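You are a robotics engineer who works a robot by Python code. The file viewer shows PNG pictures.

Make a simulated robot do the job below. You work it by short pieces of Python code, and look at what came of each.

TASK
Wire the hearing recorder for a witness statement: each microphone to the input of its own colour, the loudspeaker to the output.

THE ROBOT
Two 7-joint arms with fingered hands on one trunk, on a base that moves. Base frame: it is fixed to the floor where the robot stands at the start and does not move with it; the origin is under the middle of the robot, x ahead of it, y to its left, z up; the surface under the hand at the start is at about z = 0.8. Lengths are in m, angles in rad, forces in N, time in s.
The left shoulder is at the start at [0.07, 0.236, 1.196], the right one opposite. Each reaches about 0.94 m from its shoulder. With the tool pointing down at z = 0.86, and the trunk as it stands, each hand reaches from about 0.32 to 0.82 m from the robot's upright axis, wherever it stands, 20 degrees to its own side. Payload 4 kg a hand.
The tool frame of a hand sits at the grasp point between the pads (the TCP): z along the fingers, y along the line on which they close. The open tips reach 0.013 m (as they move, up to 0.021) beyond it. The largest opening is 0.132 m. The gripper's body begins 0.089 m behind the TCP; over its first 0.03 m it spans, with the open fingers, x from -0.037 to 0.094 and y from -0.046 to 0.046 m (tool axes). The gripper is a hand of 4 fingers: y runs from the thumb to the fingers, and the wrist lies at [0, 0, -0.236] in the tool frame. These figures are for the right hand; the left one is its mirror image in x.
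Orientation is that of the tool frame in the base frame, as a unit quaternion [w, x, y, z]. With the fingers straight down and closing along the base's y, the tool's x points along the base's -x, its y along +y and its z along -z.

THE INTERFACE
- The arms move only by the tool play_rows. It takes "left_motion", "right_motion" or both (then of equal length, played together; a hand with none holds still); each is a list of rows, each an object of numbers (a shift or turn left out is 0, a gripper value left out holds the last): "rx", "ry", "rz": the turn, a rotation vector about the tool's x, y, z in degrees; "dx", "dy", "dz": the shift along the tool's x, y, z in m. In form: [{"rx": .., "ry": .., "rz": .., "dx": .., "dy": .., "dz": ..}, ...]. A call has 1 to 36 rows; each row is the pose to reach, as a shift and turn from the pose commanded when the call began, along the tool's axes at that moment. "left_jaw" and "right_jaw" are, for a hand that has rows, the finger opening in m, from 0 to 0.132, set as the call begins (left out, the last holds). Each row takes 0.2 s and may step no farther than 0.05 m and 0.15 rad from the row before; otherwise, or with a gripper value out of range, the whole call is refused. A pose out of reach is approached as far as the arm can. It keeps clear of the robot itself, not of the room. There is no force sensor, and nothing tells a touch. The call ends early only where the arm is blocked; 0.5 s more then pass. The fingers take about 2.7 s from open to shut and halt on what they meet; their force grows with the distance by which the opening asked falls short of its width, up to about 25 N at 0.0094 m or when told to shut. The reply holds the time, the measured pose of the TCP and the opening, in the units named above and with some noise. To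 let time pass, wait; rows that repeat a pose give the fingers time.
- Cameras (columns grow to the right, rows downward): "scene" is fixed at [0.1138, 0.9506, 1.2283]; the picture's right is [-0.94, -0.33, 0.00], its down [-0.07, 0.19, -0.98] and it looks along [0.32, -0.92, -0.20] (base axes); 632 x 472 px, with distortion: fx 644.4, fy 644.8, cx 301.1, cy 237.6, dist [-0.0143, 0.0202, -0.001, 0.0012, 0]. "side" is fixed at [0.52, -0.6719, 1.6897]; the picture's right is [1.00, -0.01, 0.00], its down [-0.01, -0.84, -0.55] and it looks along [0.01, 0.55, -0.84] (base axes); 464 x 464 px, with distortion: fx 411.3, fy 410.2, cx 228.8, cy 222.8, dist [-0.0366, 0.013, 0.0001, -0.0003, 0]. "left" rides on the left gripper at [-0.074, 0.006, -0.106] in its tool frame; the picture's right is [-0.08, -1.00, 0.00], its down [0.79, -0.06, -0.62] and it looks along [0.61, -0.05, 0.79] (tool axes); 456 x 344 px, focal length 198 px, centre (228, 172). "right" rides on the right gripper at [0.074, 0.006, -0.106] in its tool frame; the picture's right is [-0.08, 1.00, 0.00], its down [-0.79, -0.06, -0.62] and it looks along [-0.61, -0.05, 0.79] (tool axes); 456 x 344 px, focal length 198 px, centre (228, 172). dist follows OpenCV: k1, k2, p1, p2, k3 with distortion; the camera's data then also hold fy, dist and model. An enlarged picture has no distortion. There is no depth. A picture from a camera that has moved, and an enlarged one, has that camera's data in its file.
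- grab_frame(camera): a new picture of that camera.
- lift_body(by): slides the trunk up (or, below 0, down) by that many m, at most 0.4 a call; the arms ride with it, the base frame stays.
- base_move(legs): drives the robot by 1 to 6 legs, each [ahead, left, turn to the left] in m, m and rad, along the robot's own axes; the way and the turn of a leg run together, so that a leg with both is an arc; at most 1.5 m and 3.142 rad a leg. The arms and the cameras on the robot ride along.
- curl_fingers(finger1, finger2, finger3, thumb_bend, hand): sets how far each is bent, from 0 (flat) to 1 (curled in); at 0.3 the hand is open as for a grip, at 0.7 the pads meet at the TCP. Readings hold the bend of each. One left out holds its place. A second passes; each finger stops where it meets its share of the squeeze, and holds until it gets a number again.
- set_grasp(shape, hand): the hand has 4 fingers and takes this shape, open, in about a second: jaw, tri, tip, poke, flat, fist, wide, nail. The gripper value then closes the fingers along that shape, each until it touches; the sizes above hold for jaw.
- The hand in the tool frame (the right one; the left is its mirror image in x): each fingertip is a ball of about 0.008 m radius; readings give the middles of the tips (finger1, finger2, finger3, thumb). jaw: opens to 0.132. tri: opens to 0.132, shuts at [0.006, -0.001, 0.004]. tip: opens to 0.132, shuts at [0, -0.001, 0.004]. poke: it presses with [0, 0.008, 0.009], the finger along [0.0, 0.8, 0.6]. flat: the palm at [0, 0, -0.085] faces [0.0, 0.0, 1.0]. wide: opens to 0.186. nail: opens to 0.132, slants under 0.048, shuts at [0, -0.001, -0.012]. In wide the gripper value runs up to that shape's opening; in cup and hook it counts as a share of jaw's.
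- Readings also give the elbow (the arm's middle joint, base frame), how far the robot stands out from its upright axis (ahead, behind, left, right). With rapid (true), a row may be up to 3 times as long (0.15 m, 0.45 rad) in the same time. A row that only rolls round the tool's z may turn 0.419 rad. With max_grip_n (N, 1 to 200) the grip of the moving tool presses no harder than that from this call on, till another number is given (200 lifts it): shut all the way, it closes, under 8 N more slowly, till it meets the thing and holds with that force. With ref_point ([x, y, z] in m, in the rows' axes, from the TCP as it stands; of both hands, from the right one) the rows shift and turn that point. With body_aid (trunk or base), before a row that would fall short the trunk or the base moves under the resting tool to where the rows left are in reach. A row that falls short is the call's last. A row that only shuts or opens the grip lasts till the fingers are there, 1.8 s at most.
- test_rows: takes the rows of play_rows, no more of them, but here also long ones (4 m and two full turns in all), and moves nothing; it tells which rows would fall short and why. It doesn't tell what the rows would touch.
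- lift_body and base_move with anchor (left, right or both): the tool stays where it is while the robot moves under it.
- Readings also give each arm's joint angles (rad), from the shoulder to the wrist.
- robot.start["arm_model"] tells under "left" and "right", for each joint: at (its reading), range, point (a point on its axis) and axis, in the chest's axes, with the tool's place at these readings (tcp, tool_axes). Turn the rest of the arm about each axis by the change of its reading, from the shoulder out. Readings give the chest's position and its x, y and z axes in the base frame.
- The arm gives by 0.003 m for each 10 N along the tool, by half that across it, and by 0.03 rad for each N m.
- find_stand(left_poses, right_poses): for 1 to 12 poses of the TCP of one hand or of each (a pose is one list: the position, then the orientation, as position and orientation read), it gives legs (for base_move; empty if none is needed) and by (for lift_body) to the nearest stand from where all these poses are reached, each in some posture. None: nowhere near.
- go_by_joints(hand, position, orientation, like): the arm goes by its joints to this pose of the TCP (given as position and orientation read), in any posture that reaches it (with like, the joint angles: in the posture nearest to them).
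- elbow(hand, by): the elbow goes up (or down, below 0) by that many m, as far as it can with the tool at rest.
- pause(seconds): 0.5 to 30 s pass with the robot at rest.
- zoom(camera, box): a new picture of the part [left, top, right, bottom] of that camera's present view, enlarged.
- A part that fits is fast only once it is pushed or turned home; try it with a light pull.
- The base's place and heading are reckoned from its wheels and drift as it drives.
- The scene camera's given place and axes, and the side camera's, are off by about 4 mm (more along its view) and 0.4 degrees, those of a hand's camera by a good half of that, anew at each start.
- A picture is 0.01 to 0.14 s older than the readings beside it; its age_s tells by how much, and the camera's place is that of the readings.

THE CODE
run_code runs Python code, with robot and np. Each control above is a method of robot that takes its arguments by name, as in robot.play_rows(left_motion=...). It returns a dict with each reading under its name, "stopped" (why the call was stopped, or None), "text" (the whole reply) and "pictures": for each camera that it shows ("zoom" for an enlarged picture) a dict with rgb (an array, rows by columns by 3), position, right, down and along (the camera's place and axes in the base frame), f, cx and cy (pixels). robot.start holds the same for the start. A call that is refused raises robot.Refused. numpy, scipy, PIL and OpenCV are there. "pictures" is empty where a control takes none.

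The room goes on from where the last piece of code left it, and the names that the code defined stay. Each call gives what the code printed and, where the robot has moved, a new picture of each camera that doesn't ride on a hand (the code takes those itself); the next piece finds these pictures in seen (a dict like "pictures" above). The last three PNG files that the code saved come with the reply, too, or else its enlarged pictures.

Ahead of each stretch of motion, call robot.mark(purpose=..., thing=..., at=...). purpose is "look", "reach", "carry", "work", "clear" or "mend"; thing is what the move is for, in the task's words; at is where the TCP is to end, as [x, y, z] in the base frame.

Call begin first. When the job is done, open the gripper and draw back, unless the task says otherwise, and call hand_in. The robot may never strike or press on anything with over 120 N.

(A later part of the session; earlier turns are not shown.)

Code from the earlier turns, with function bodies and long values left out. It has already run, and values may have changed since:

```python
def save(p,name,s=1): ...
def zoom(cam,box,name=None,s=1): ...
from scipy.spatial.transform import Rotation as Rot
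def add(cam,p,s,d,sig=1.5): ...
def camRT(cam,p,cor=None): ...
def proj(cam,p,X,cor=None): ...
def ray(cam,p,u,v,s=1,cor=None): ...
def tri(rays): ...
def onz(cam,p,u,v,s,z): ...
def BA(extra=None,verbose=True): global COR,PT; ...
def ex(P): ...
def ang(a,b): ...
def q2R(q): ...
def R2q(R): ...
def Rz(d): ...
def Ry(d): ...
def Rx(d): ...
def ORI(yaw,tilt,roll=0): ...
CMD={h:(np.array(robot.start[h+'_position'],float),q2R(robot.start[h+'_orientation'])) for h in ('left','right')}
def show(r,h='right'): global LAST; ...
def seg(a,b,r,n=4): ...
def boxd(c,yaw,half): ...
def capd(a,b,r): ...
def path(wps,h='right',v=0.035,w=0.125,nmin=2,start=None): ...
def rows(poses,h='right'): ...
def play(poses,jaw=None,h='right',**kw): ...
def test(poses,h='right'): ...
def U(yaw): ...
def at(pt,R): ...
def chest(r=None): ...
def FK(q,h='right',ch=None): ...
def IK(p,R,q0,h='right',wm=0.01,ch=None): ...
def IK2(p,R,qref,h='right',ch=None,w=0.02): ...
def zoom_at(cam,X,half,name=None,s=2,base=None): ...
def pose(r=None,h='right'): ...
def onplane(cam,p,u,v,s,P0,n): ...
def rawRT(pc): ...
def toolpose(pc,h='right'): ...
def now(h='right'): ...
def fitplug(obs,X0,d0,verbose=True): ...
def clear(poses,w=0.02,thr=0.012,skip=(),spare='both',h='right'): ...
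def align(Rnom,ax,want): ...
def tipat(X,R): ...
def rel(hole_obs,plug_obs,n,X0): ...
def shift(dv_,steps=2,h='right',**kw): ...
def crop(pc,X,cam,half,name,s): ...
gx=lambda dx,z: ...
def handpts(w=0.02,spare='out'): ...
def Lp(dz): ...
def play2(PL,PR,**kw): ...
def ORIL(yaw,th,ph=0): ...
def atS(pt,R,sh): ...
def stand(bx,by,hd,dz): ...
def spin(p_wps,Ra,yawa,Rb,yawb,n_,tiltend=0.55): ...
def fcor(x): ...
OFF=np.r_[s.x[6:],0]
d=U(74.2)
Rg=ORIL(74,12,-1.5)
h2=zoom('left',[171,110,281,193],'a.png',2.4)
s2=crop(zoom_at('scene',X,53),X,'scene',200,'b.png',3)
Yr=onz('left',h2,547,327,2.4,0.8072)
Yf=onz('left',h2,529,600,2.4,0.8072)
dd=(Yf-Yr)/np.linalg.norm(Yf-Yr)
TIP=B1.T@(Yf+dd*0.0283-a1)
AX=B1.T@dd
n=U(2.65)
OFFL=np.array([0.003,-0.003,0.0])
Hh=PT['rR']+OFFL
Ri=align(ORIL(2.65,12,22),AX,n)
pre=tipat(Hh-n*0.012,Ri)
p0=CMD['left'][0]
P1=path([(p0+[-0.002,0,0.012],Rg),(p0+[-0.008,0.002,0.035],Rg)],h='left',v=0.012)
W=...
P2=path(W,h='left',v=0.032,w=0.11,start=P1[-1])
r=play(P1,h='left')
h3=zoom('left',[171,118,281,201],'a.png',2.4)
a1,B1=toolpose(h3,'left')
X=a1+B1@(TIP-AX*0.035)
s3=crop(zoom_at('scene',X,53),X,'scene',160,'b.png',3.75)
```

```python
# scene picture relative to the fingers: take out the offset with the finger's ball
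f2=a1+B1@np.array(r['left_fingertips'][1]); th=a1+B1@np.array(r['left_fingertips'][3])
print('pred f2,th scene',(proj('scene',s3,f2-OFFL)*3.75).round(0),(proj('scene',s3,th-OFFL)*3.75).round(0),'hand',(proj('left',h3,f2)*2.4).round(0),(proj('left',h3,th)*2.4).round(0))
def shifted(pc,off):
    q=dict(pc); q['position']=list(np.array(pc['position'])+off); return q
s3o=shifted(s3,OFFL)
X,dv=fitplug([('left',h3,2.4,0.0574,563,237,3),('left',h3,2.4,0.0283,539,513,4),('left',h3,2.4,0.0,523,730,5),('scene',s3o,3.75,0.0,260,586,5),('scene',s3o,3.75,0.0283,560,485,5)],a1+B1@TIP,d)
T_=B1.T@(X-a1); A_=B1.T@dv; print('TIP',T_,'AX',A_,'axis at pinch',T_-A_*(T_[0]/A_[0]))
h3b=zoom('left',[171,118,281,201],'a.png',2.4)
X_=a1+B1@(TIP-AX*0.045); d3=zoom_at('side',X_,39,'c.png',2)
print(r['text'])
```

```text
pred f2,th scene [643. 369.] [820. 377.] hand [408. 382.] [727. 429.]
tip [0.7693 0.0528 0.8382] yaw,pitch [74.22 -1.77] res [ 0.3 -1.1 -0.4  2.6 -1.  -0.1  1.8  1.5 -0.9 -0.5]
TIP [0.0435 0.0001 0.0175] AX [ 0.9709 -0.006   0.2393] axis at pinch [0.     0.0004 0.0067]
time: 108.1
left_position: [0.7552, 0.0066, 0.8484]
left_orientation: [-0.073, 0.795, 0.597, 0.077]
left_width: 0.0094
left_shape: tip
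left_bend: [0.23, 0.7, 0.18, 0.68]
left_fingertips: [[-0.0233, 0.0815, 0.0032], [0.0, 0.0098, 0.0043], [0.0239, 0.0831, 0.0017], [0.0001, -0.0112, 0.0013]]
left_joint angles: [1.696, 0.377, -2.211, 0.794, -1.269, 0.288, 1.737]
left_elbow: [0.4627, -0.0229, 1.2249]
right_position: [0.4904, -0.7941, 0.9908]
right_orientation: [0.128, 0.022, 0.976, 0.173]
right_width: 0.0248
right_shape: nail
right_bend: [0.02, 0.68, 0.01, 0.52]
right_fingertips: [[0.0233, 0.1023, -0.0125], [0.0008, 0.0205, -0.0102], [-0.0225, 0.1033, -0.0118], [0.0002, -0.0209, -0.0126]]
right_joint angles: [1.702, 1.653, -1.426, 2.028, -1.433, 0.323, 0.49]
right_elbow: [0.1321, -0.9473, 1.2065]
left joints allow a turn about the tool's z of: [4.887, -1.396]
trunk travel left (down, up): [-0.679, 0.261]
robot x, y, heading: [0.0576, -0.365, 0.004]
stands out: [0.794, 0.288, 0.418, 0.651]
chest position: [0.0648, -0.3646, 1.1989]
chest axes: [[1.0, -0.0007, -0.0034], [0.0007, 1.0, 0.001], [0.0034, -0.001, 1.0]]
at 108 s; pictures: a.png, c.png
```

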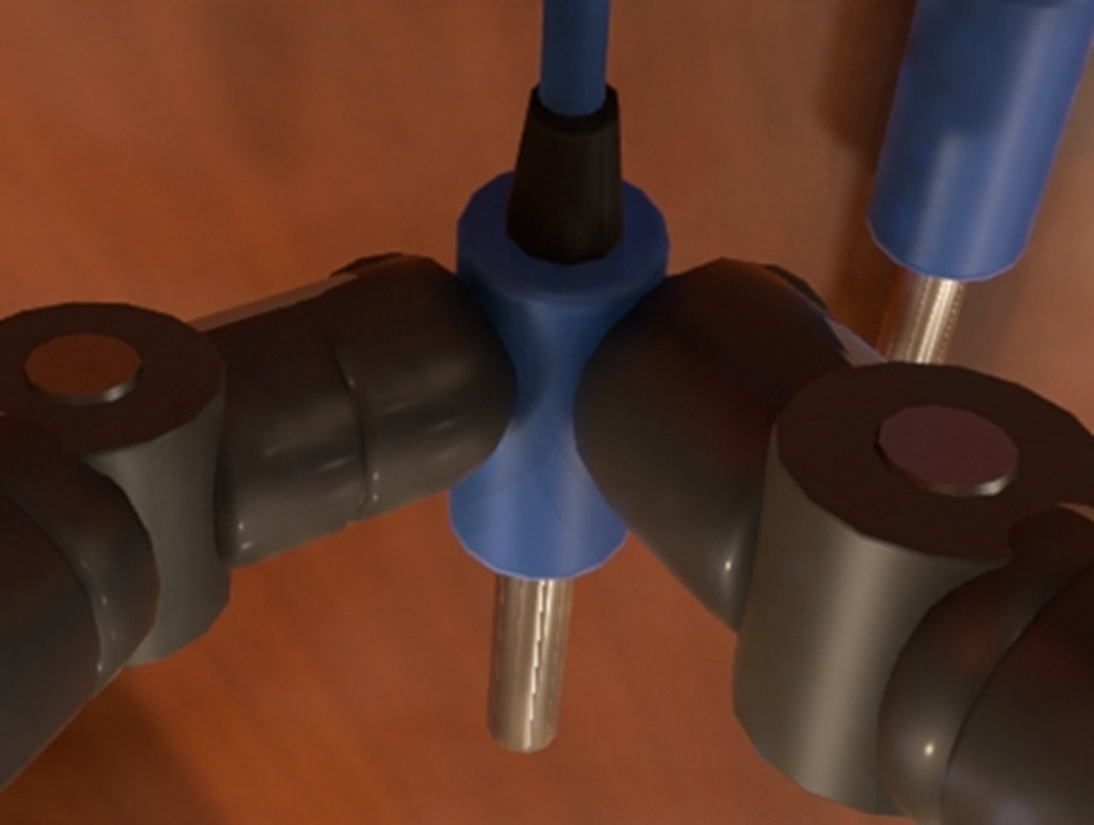

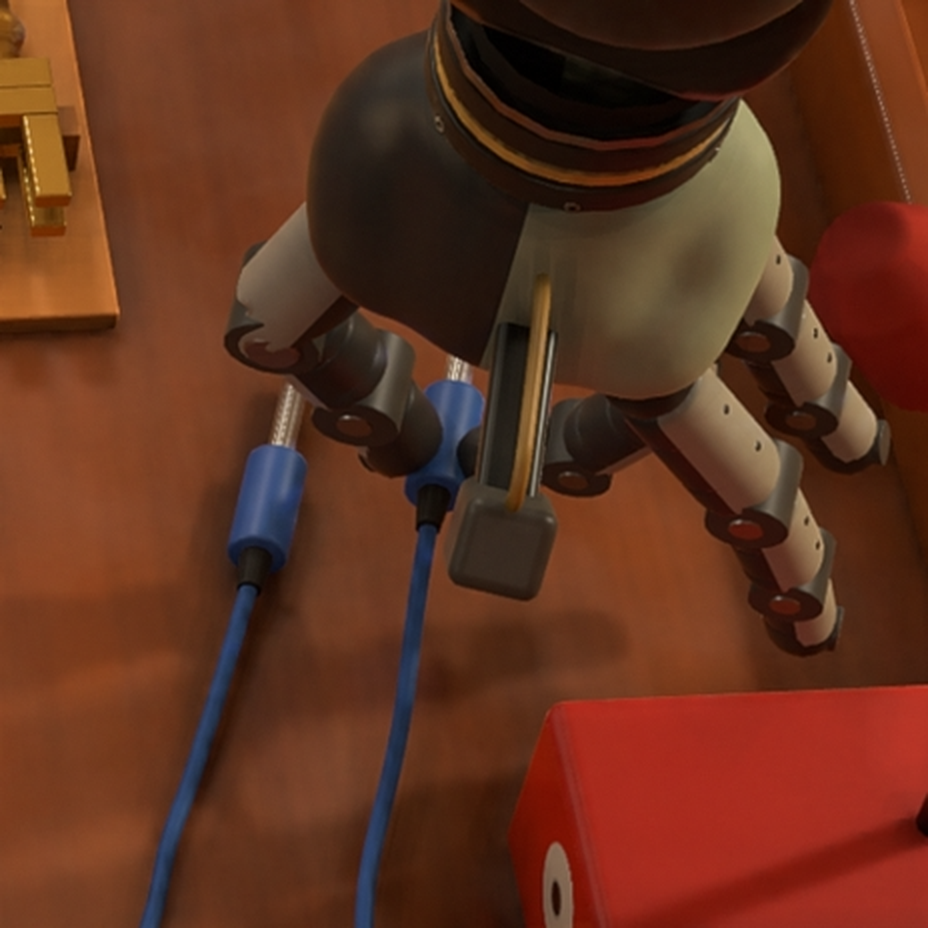

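```python
TIP=np.array([0.0438,0.0002,0.0176]); AX=np.array([0.973,-0.01,0.23]); AX/=np.linalg.norm(AX)
Ri=align(ORIL(2.65,12,23),AX,n); pre=tipat(Hh-n*0.012,Ri)
W=[(np.array([0.725,-0.003,0.895]),ORIL(64,12,1)),(np.array([0.675,-0.10,0.925]),ORIL(35,12,8)),(np.array([0.678,-0.25,0.915]),ORIL(9,12,18)),(pre[0]+[0,0.002,0.04],Ri),pre]
P2=path(W,h='left',v=0.030,w=0.10)
r=play(P2,h='left')
def look(h,Hw,box=None,half=120,s=5):
    global hz,sz,a1,B1
    hz=zoom(h,box or ([171,118,281,201] if h=='left' else [175,120,285,203]),'a.png',2.4); a1,B1=toolpose(hz,h)
    sz=crop(zoom_at('scene',Hw,53),Hw,'scene',half,'b.png',s)
    print('tool',a1,'err',((a1-CMD[h][0])*1e3).round(2),Rot.from_matrix(B1@CMD[h][1].T).as_rotvec(degrees=True).round(2))
look('left',PT['rR']-n*0.02)
dz=zoom_at('side',PT['rR']-n*0.03,60,'c.png',2)
```

```text
t 112.8 stopped None pos [ 0.6887 -0.3206  0.8389] err mm [-0.62 -0.76  0.81] rot err deg [ 0.09 -0.07  0.17] w 0.0089
 bend [0.26, 0.7, 0.18, 0.68] tips [[-0.0222, 0.0771, 0.0043], [0.0, 0.0098, 0.0043], [0.0239, 0.0831, 0.0017], [0.0001, -0.0112, 0.0013]] 
 q [1.693, 0.482, -2.033, 1.592, -0.702, 0.03, 1.222] elbow [0.4508, 0.007, 1.2313] chest [0.0649, -0.3644, 1.204]
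tool [ 0.69   -0.3201  0.8389] err [ 0.64 -0.23  0.81] [ 0.02 -0.22  0.03]
at 113 s; pictures: scene, side, a.png, b.png, c.png
```

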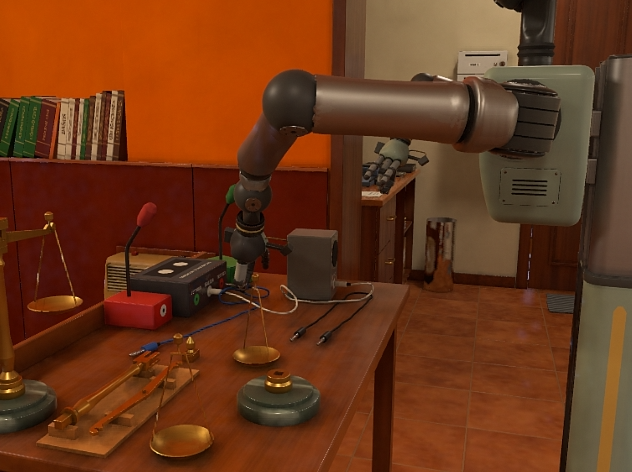

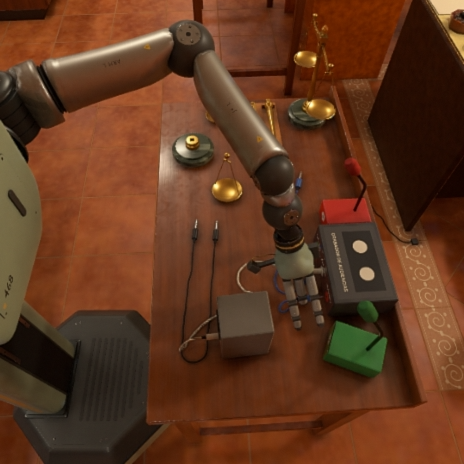

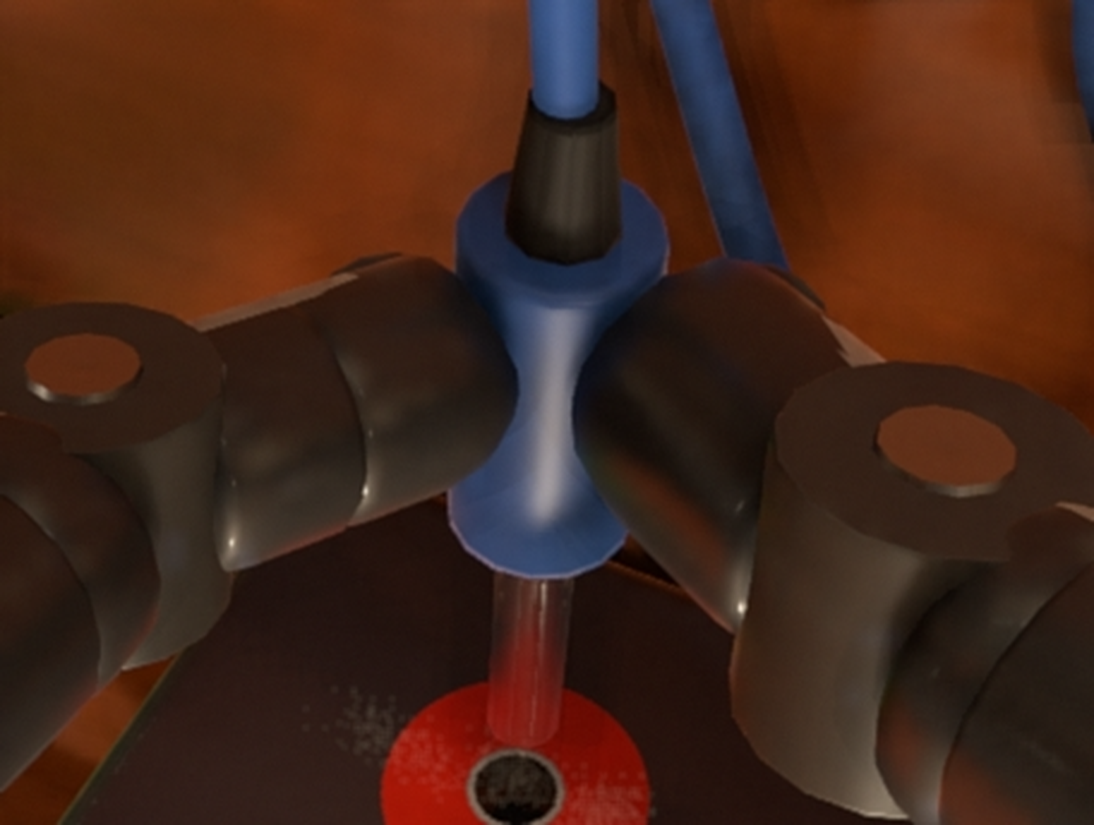

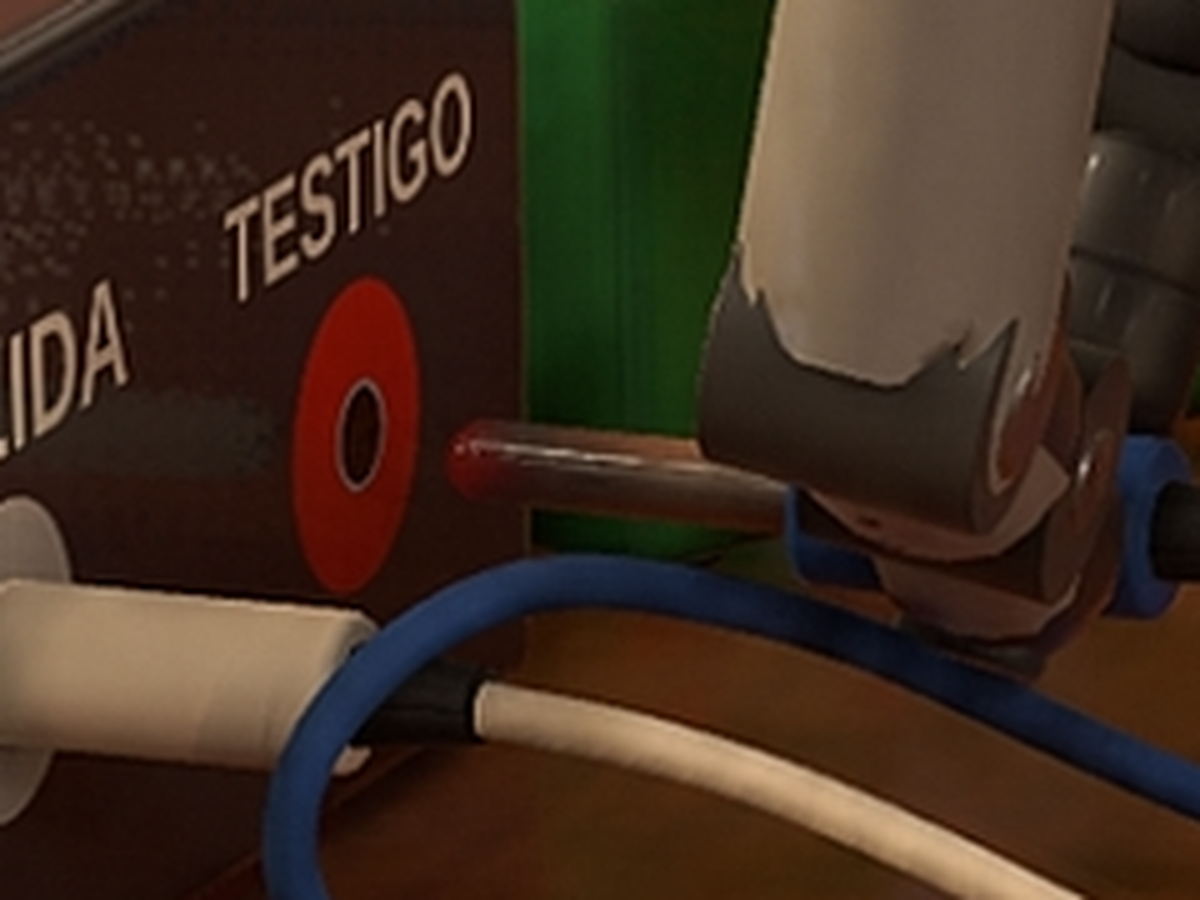

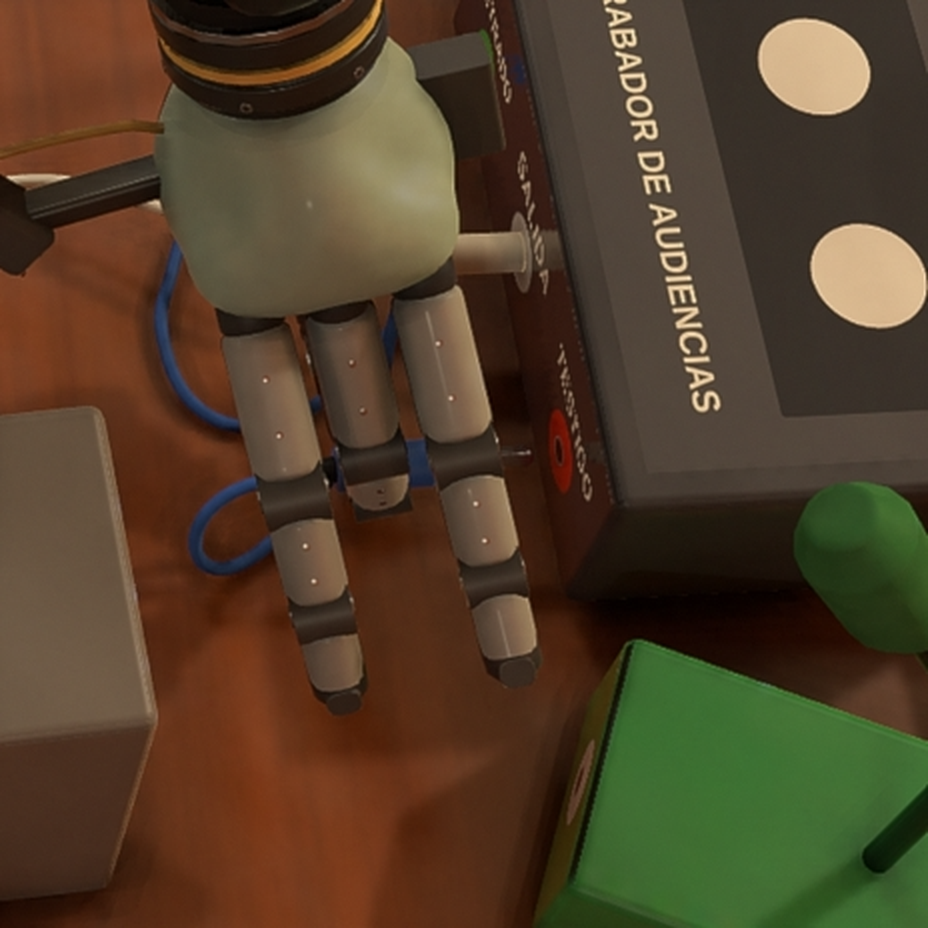

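```python
szo=shifted(sz,OFFL); dzo=shifted(dz,OFFL)
Hm,X,dv=rel([('left',hz,517,789,2.4),('scene',szo,362,435,5),('side',dzo,560,451,2)],
  [('left',hz,2.4,0.0574,562,237,3),('left',hz,2.4,0.0283,538,513,5),('left',hz,2.4,0.001,523,725,4),
   ('scene',szo,5,0.001,462,459,3),('scene',szo,5,0.0283,800,491,6),('scene',szo,5,0.0574,1158,527,6),('side',dzo,2,0.0,532,455,2)],n,Hh-n*0.012)
print('TIP',B1.T@(X-a1),'AX',B1.T@dv)
pl=robot.grab_frame(camera='left')['pictures']['left']; save(pl,'c.png',2.4)
```

```text
hole [ 0.7481 -0.3206  0.8317] [0.04 0.18 0.21]
tip [ 0.7407 -0.3213  0.8303] yaw,pitch [3.48 1.17] res [-0.4  0.   0.2  2.2  0.2  0.1  1.2  0.3 -0.   0.7  0.3  1.   1.1  0.1]
tip - hole mm: along -7.38 left -0.36 up -1.35
TIP [ 0.0471 -0.0006  0.0209] AX [ 0.9776 -0.0163  0.2099]
at 113 s; pictures: c.png
```

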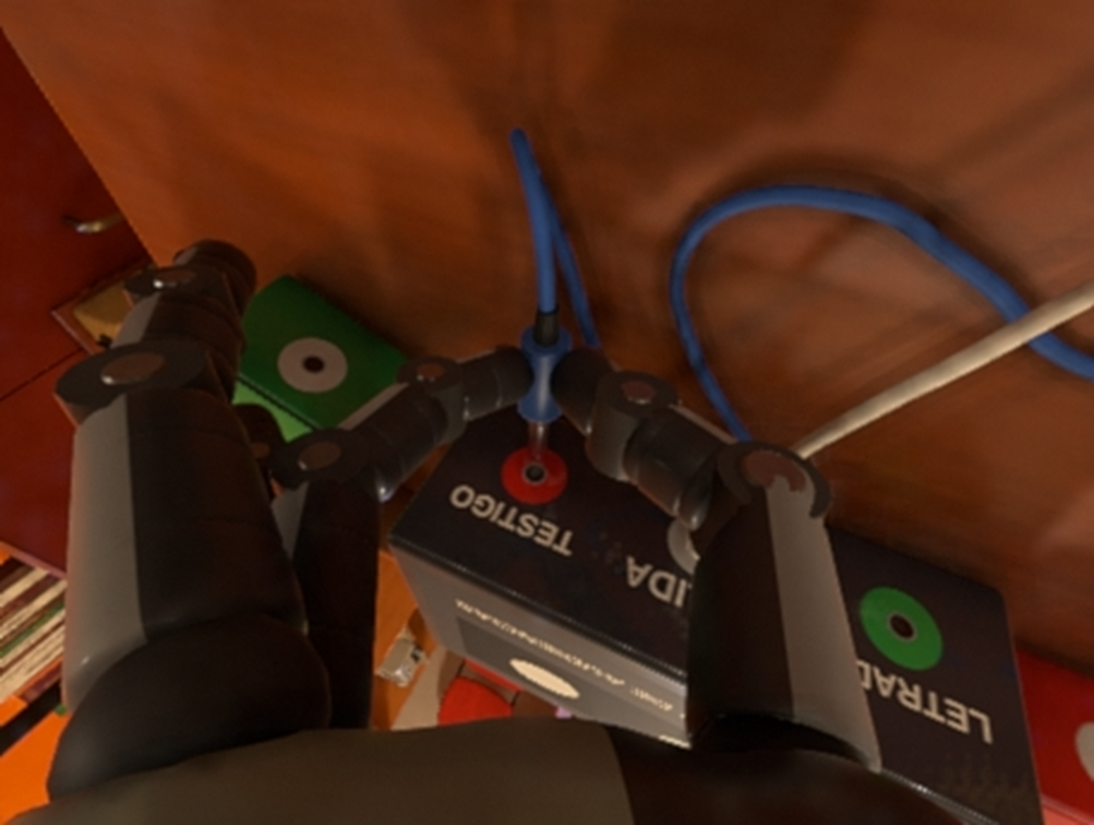

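```python
def correct(h,X,dv,Hm,n,gap,gain=1.0,steps=3):
    """new commanded pose that puts the pin's tip 'gap' before the hole, on its axis"""
    p0,R_=CMD[h]; k=np.cross(dv,n); dR=Rot.from_rotvec(k*gain).as_matrix()
    tipc=p0+(X-a1)                      # the tip as commanded
    new=tipc+(Hm-n*gap-X)
    return (new+dR@(p0-tipc),dR@R_)
robot.mark(purpose='work',thing="blue lead's plug into the recorder's red input",at=[float(x) for x in tipat(Hm+n*0.0283,Ri)[0]])
q_=correct('left',X,dv,Hm,n,0.0025,gain=0.7)
r=play(path([q_],h='left',v=0.004),h='left')
look('left',PT['rR']-n*0.02); dz=zoom_at('side',PT['rR']-n*0.01,39,'c.png',2)
```

```text
t 113.9 stopped None pos [ 0.693  -0.3179  0.841 ] err mm [-1.33  0.84  0.84] rot err deg [-0.04  0.21 -0.19] w 0.0089
 bend [0.26, 0.7, 0.18, 0.68] tips [[-0.0222, 0.0771, 0.0043], [0.0, 0.0098, 0.0043], [0.0239, 0.0831, 0.0017], [0.0001, -0.0112, 0.0013]] 
 q [1.695, 0.475, -2.03, 1.557, -0.71, 0.08, 1.197] elbow [0.4509, 0.0047, 1.2279] chest [0.0649, -0.3644, 1.204]
tool [ 0.6937 -0.3188  0.8419] err [-0.61 -0.07  1.77] [-0.07  0.09 -0.37]
at 114 s; pictures: scene, side, a.png, b.png, c.png
```

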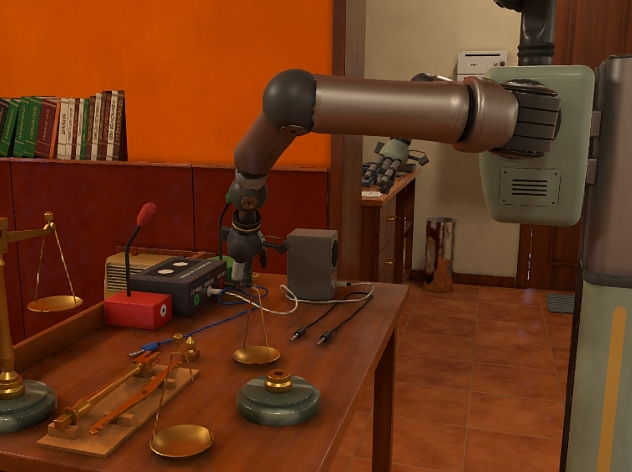

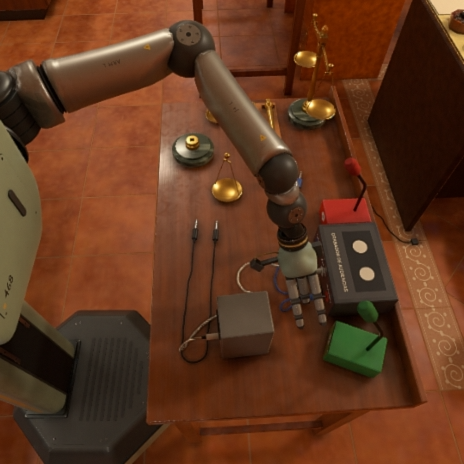

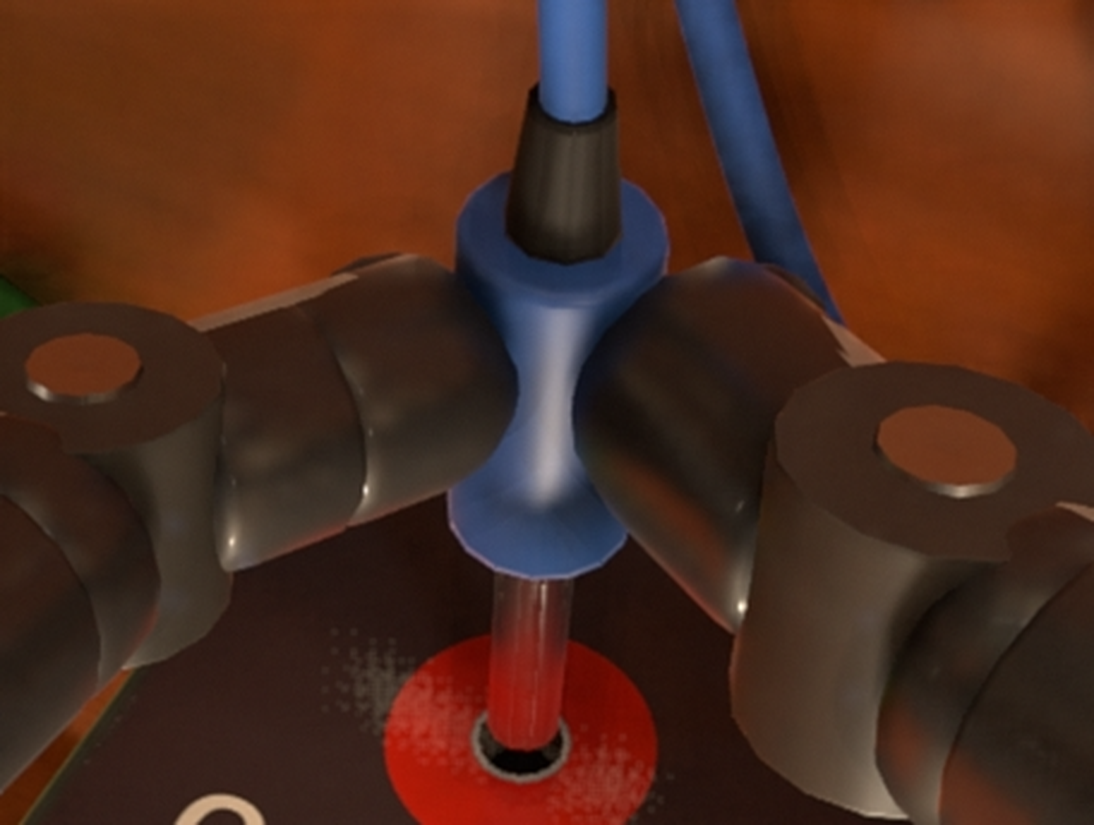

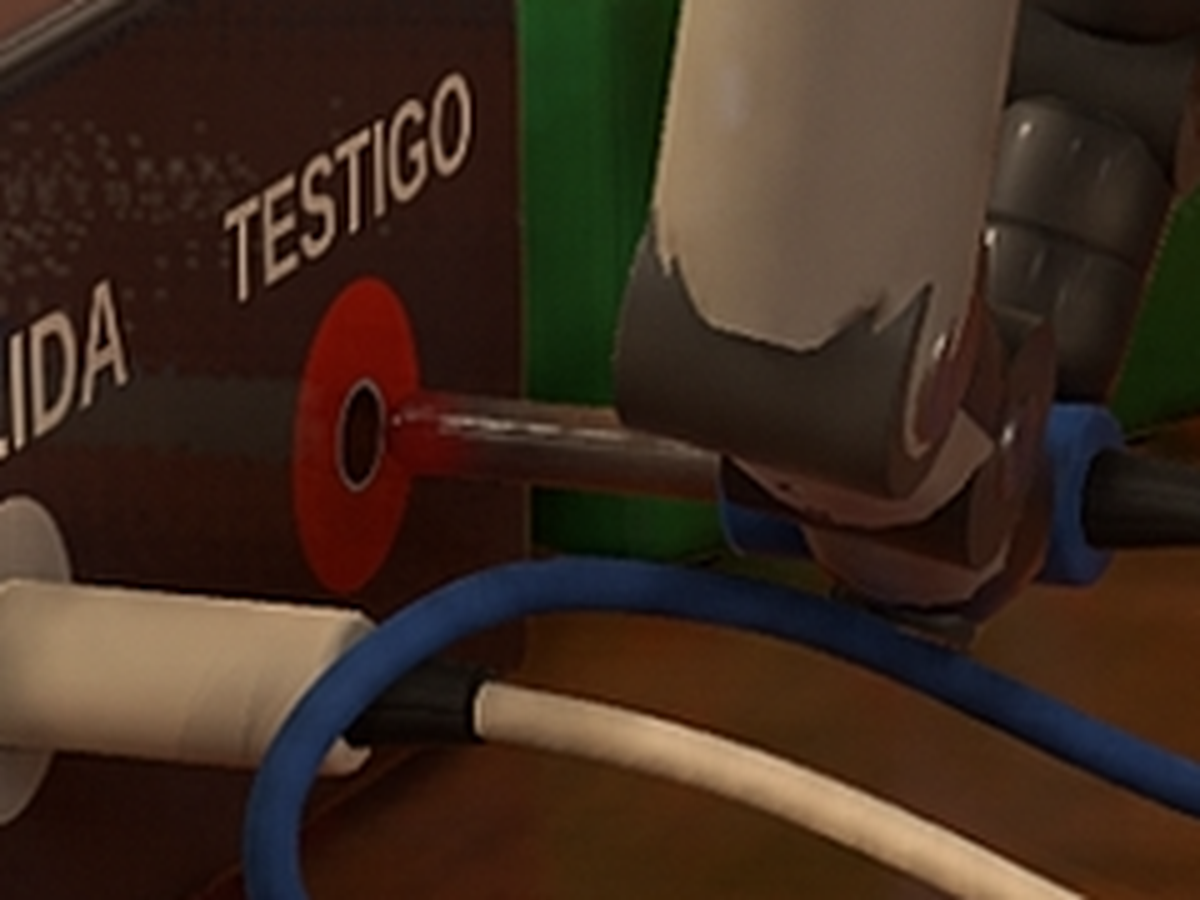

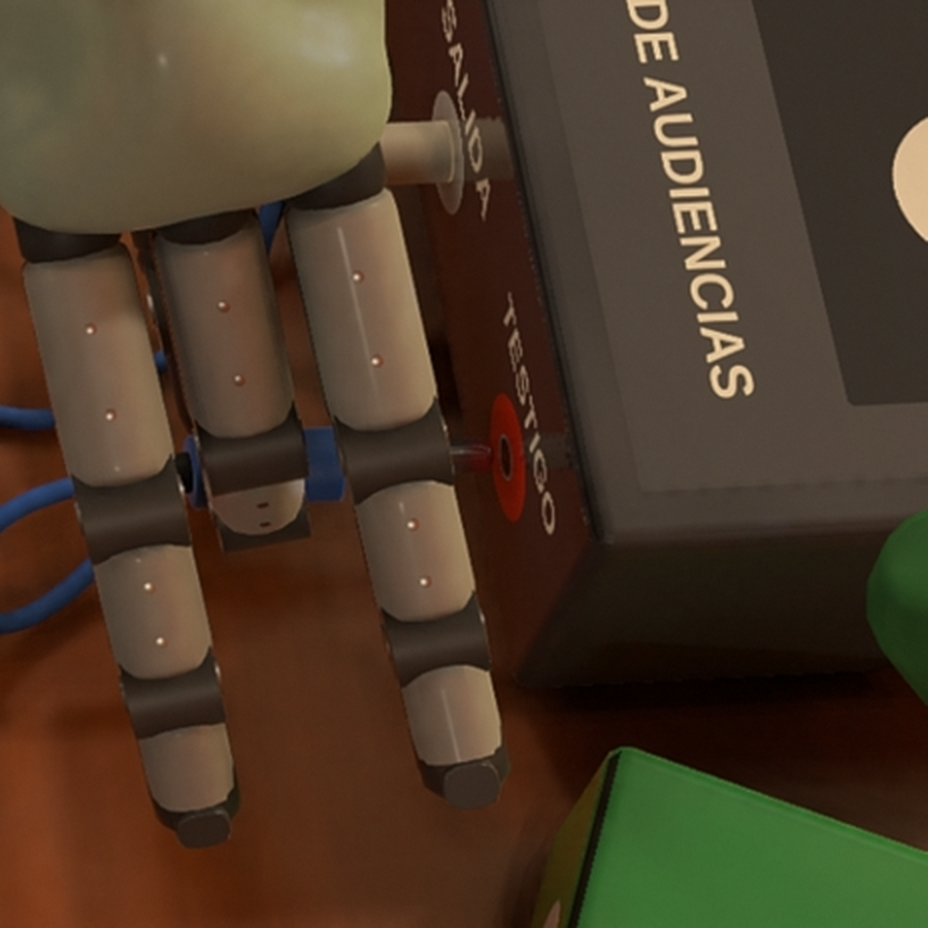

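```python
p0,R_=CMD['left']
r=play(path([(p0+n*0.006+[0,0,-0.0004],R_),(p0+n*0.022+[0,0,-0.0004],R_)],h='left',v=0.004),h='left')
look('left',PT['rR']-n*0.02); dz=zoom_at('side',PT['rR']-n*0.01,39,'c.png',2)
```

```text
t 115.6 stopped None pos [ 0.7126 -0.3188  0.8397] err mm [-3.7  -1.08 -0.06] rot err deg [-0.05  0.32 -0.21] w 0.0089
 bend [0.26, 0.7, 0.18, 0.68] tips [[-0.0222, 0.0771, 0.0043], [0.0, 0.0098, 0.0043], [0.0239, 0.0831, 0.0017], [0.0001, -0.0112, 0.0013]] 
 q [1.682, 0.44, -2.028, 1.461, -0.714, 0.127, 1.164] elbow [0.4564, -0.0047, 1.2264] chest [0.0646, -0.3645, 1.204]
tool [ 0.7155 -0.3181  0.8401] err [-0.76 -0.36  0.37] [-0.07  0.21 -0.35]
at 116 s; pictures: scene, side, a.png, b.png, c.png
```

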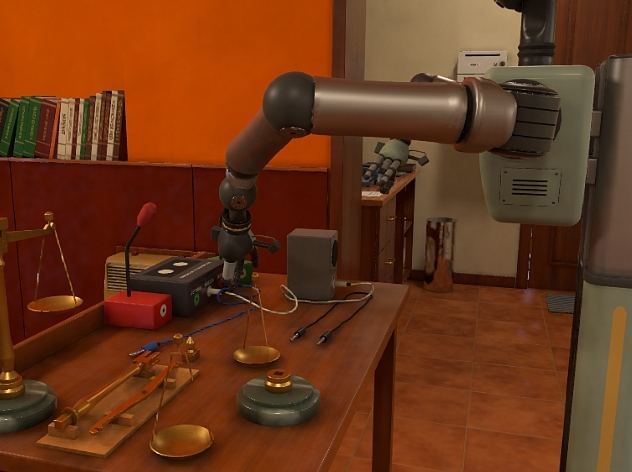

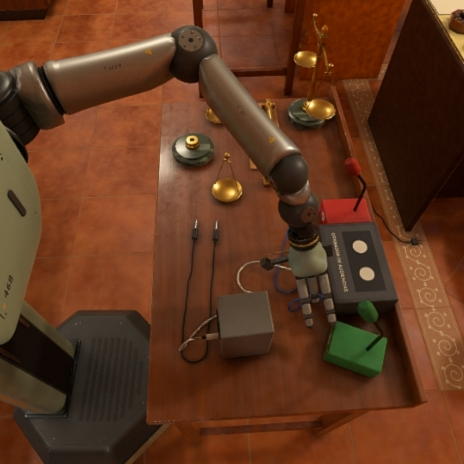

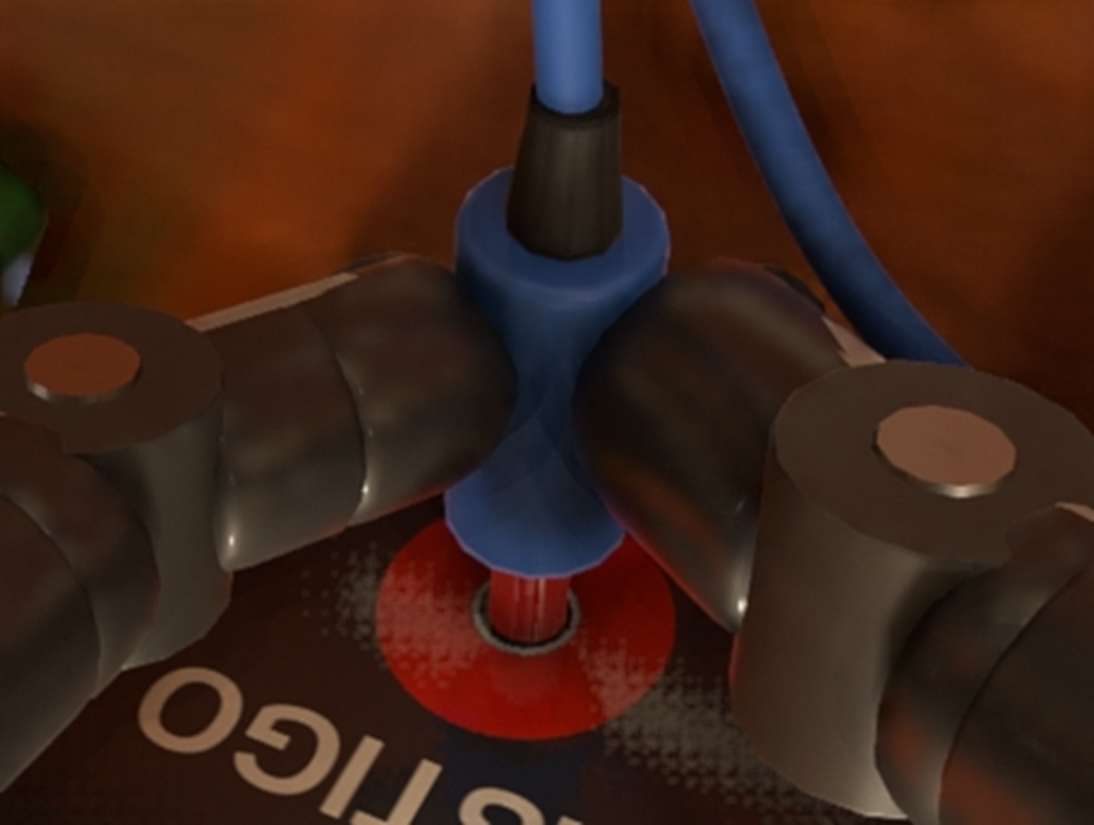

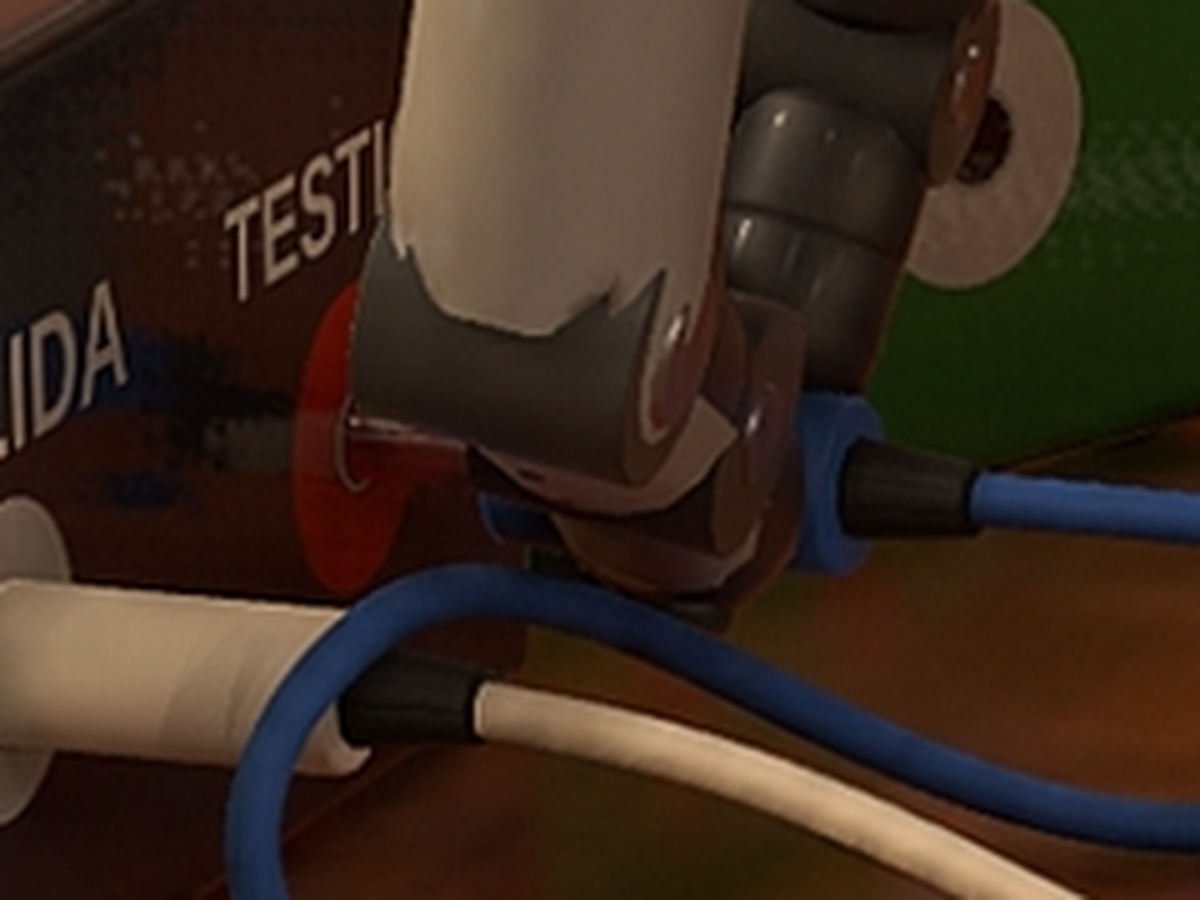

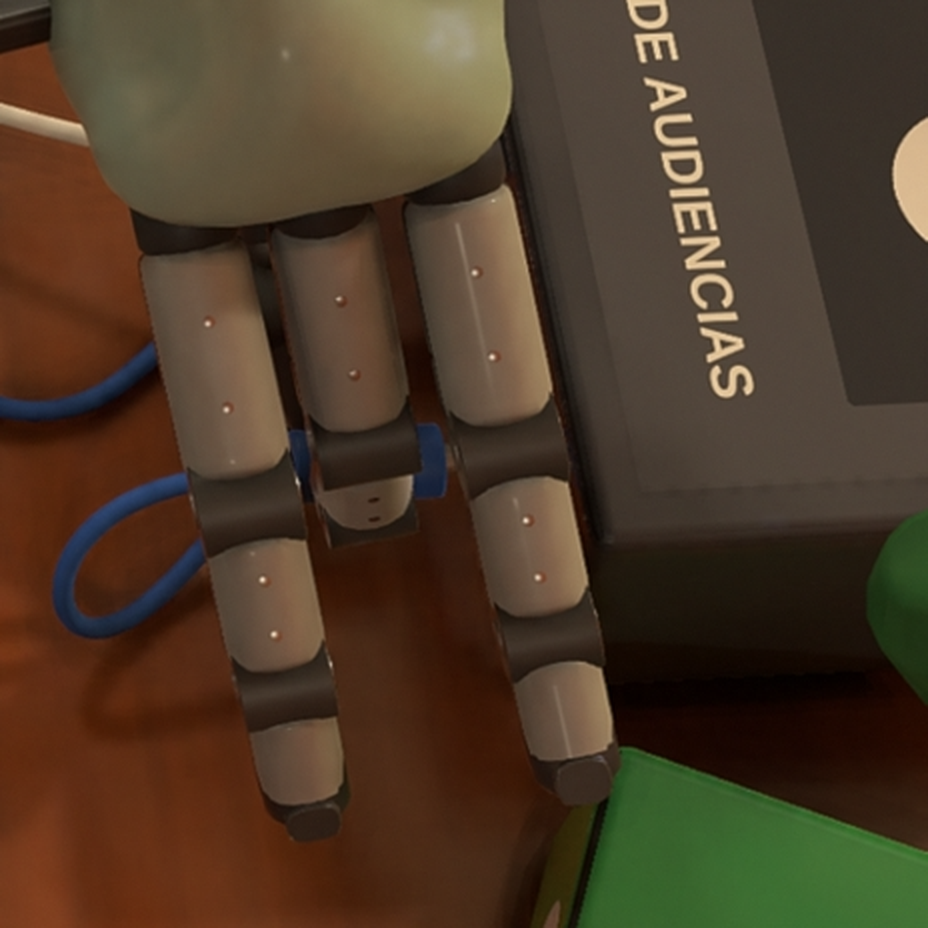

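```python
pp=lambda L:(proj('scene',sz,PT['rR']-n*L)*5).round(0)
print([ (L,pp(L/1e3)) for L in (0,10,12,29.1,39.5,50)])
p0,R_=CMD['left']
r=play(path([(p0+n*0.008,R_),(p0+n*0.0155+[0,0,-0.0005],R_)],h='left',v=0.003)+[(p0+n*0.0155+[0,0,-0.0005],R_)],h='left')
look('left',PT['rR']-n*0.02); dz=zoom_at('side',PT['rR']-n*0.01,39,'c.png',2)
```

```text
[(0, array([359., 432.])), (10, array([480., 443.])), (12, array([504., 445.])), (29.1, array([712., 463.])), (39.5, array([840., 475.])), (50, array([968., 486.]))]
t 117.3 stopped None pos [ 0.7271 -0.317   0.841 ] err mm [-4.69  0.01  1.74] rot err deg [-0.05  0.43 -0.24] w 0.0092
 bend [0.26, 0.7, 0.18, 0.68] tips [[-0.0222, 0.0771, 0.0043], [0.0, 0.0098, 0.0043], [0.0239, 0.0831, 0.0017], [0.0001, -0.0112, 0.0013]] 
 q [1.674, 0.414, -2.026, 1.389, -0.717, 0.169, 1.138] elbow [0.4591, -0.0159, 1.224] chest [0.0632, -0.3653, 1.2031]
tool [ 0.7275 -0.3184  0.8412] err [-4.33 -1.36  1.97] [-0.19  0.43 -0.3 ]
at 117 s; pictures: scene, side, a.png, b.png, c.png
```

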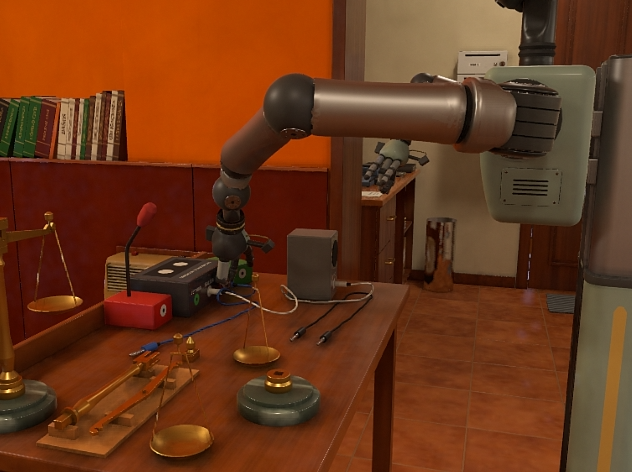

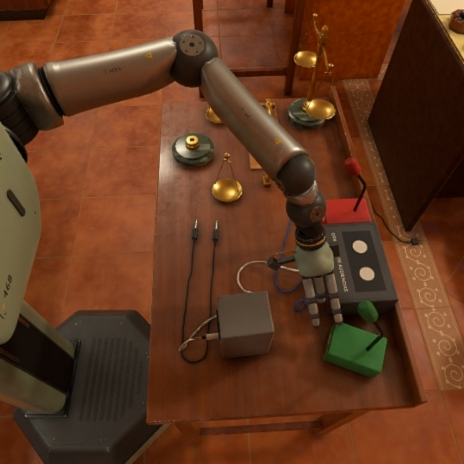

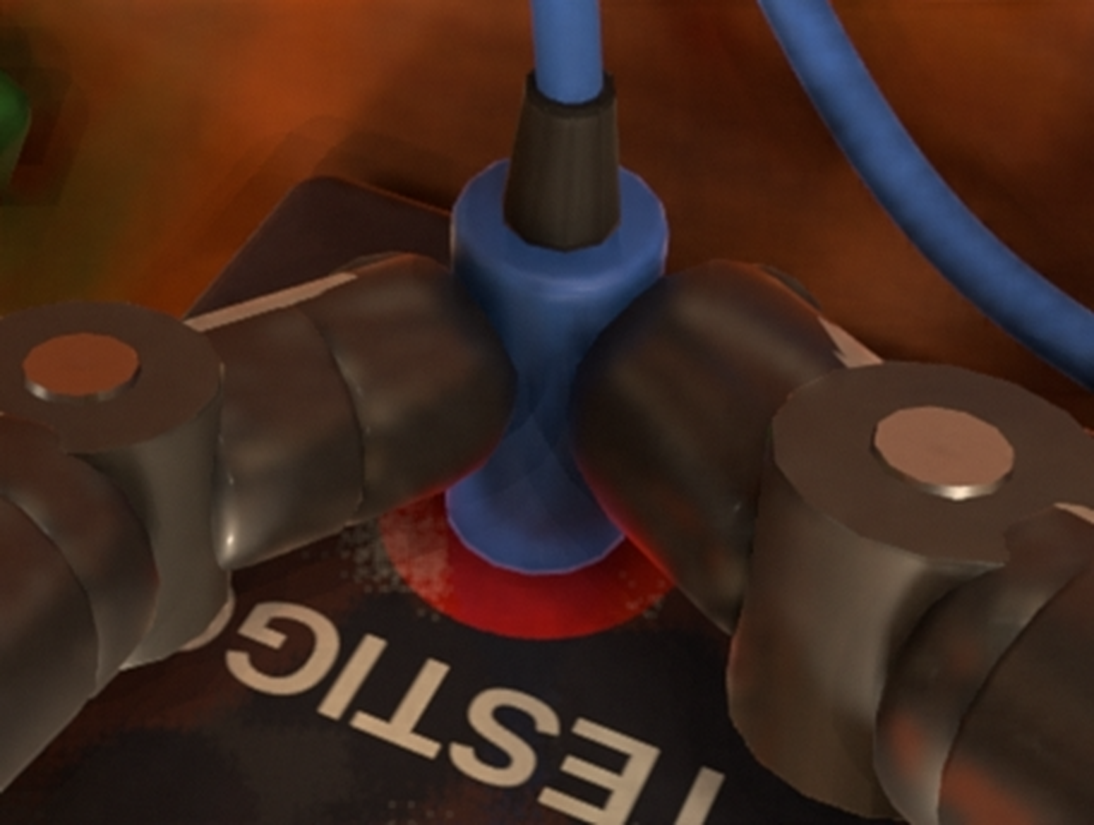

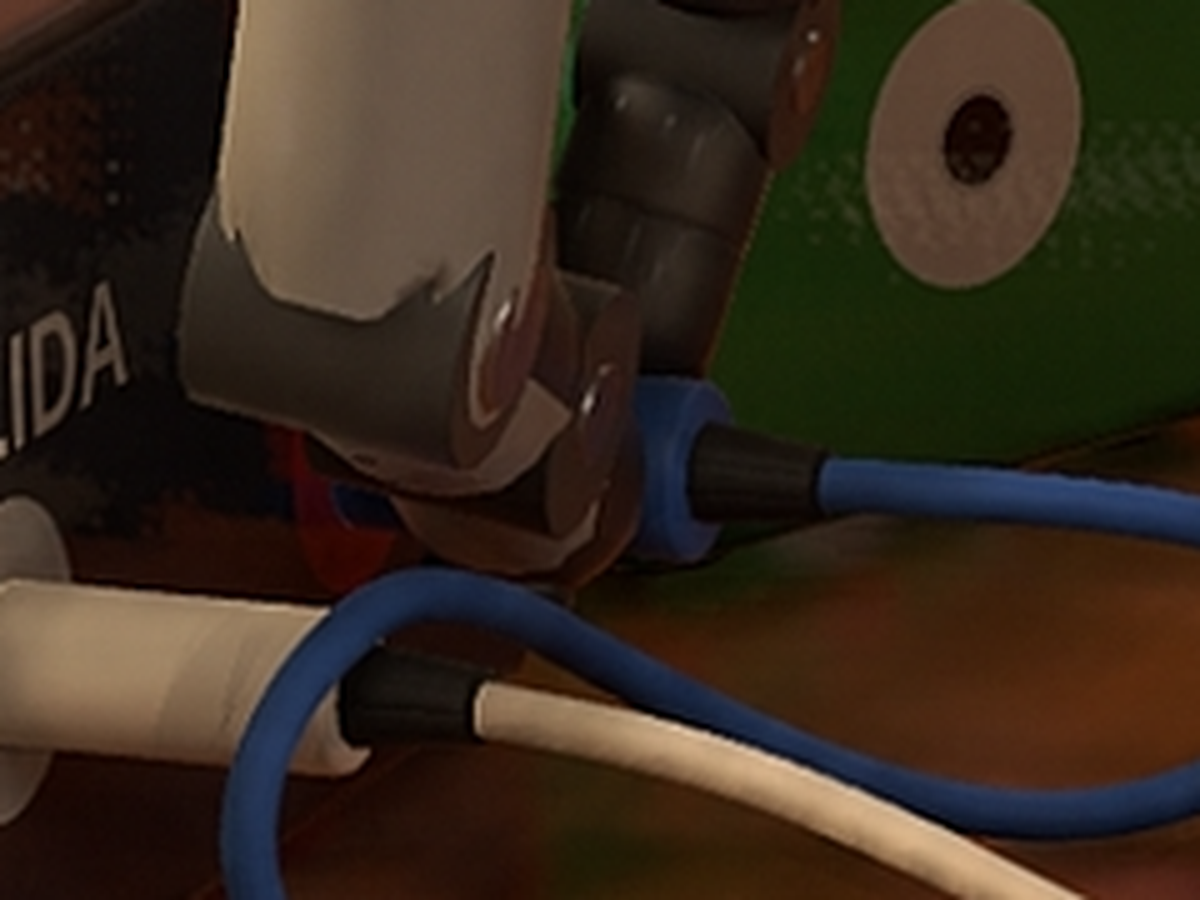

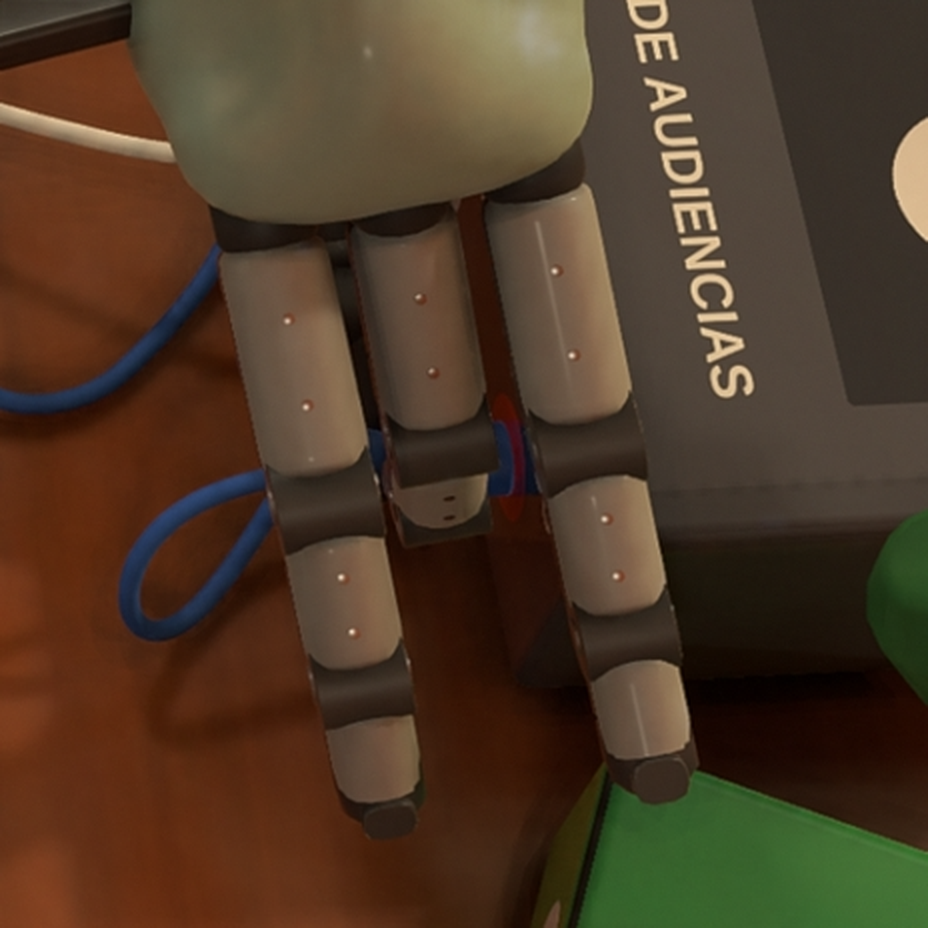

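```python
p0,R_=CMD['left']
r=play(path([(p0-n*0.0062+[0,0,0.0008],R_)],h='left',v=0.004)+[(p0-n*0.0062+[0,0,0.0008],R_)],h='left')
look('left',PT['rR']-n*0.02); dz=zoom_at('side',PT['rR']-n*0.01,39,'c.png',2)
```

```text
t 118.2 stopped None pos [ 0.7263 -0.3167  0.8419] err mm [0.71 0.59 1.84] rot err deg [ 0.08 -0.01 -0.13] w 0.0086
 bend [0.26, 0.7, 0.18, 0.68] tips [[-0.0222, 0.0771, 0.0043], [-0.0006, 0.009, 0.004], [0.0239, 0.0831, 0.0017], [0.0001, -0.0112, 0.0013]] 
 q [1.676, 0.424, -2.023, 1.414, -0.717, 0.148, 1.145] elbow [0.4592, -0.0112, 1.2254] chest [0.0663, -0.3649, 1.2038]
tool [ 0.7276 -0.3173  0.8407] err [ 1.99 -0.01  0.65] [-0.   -0.03 -0.18]
at 118 s; pictures: scene, side, a.png, b.png, c.png
```

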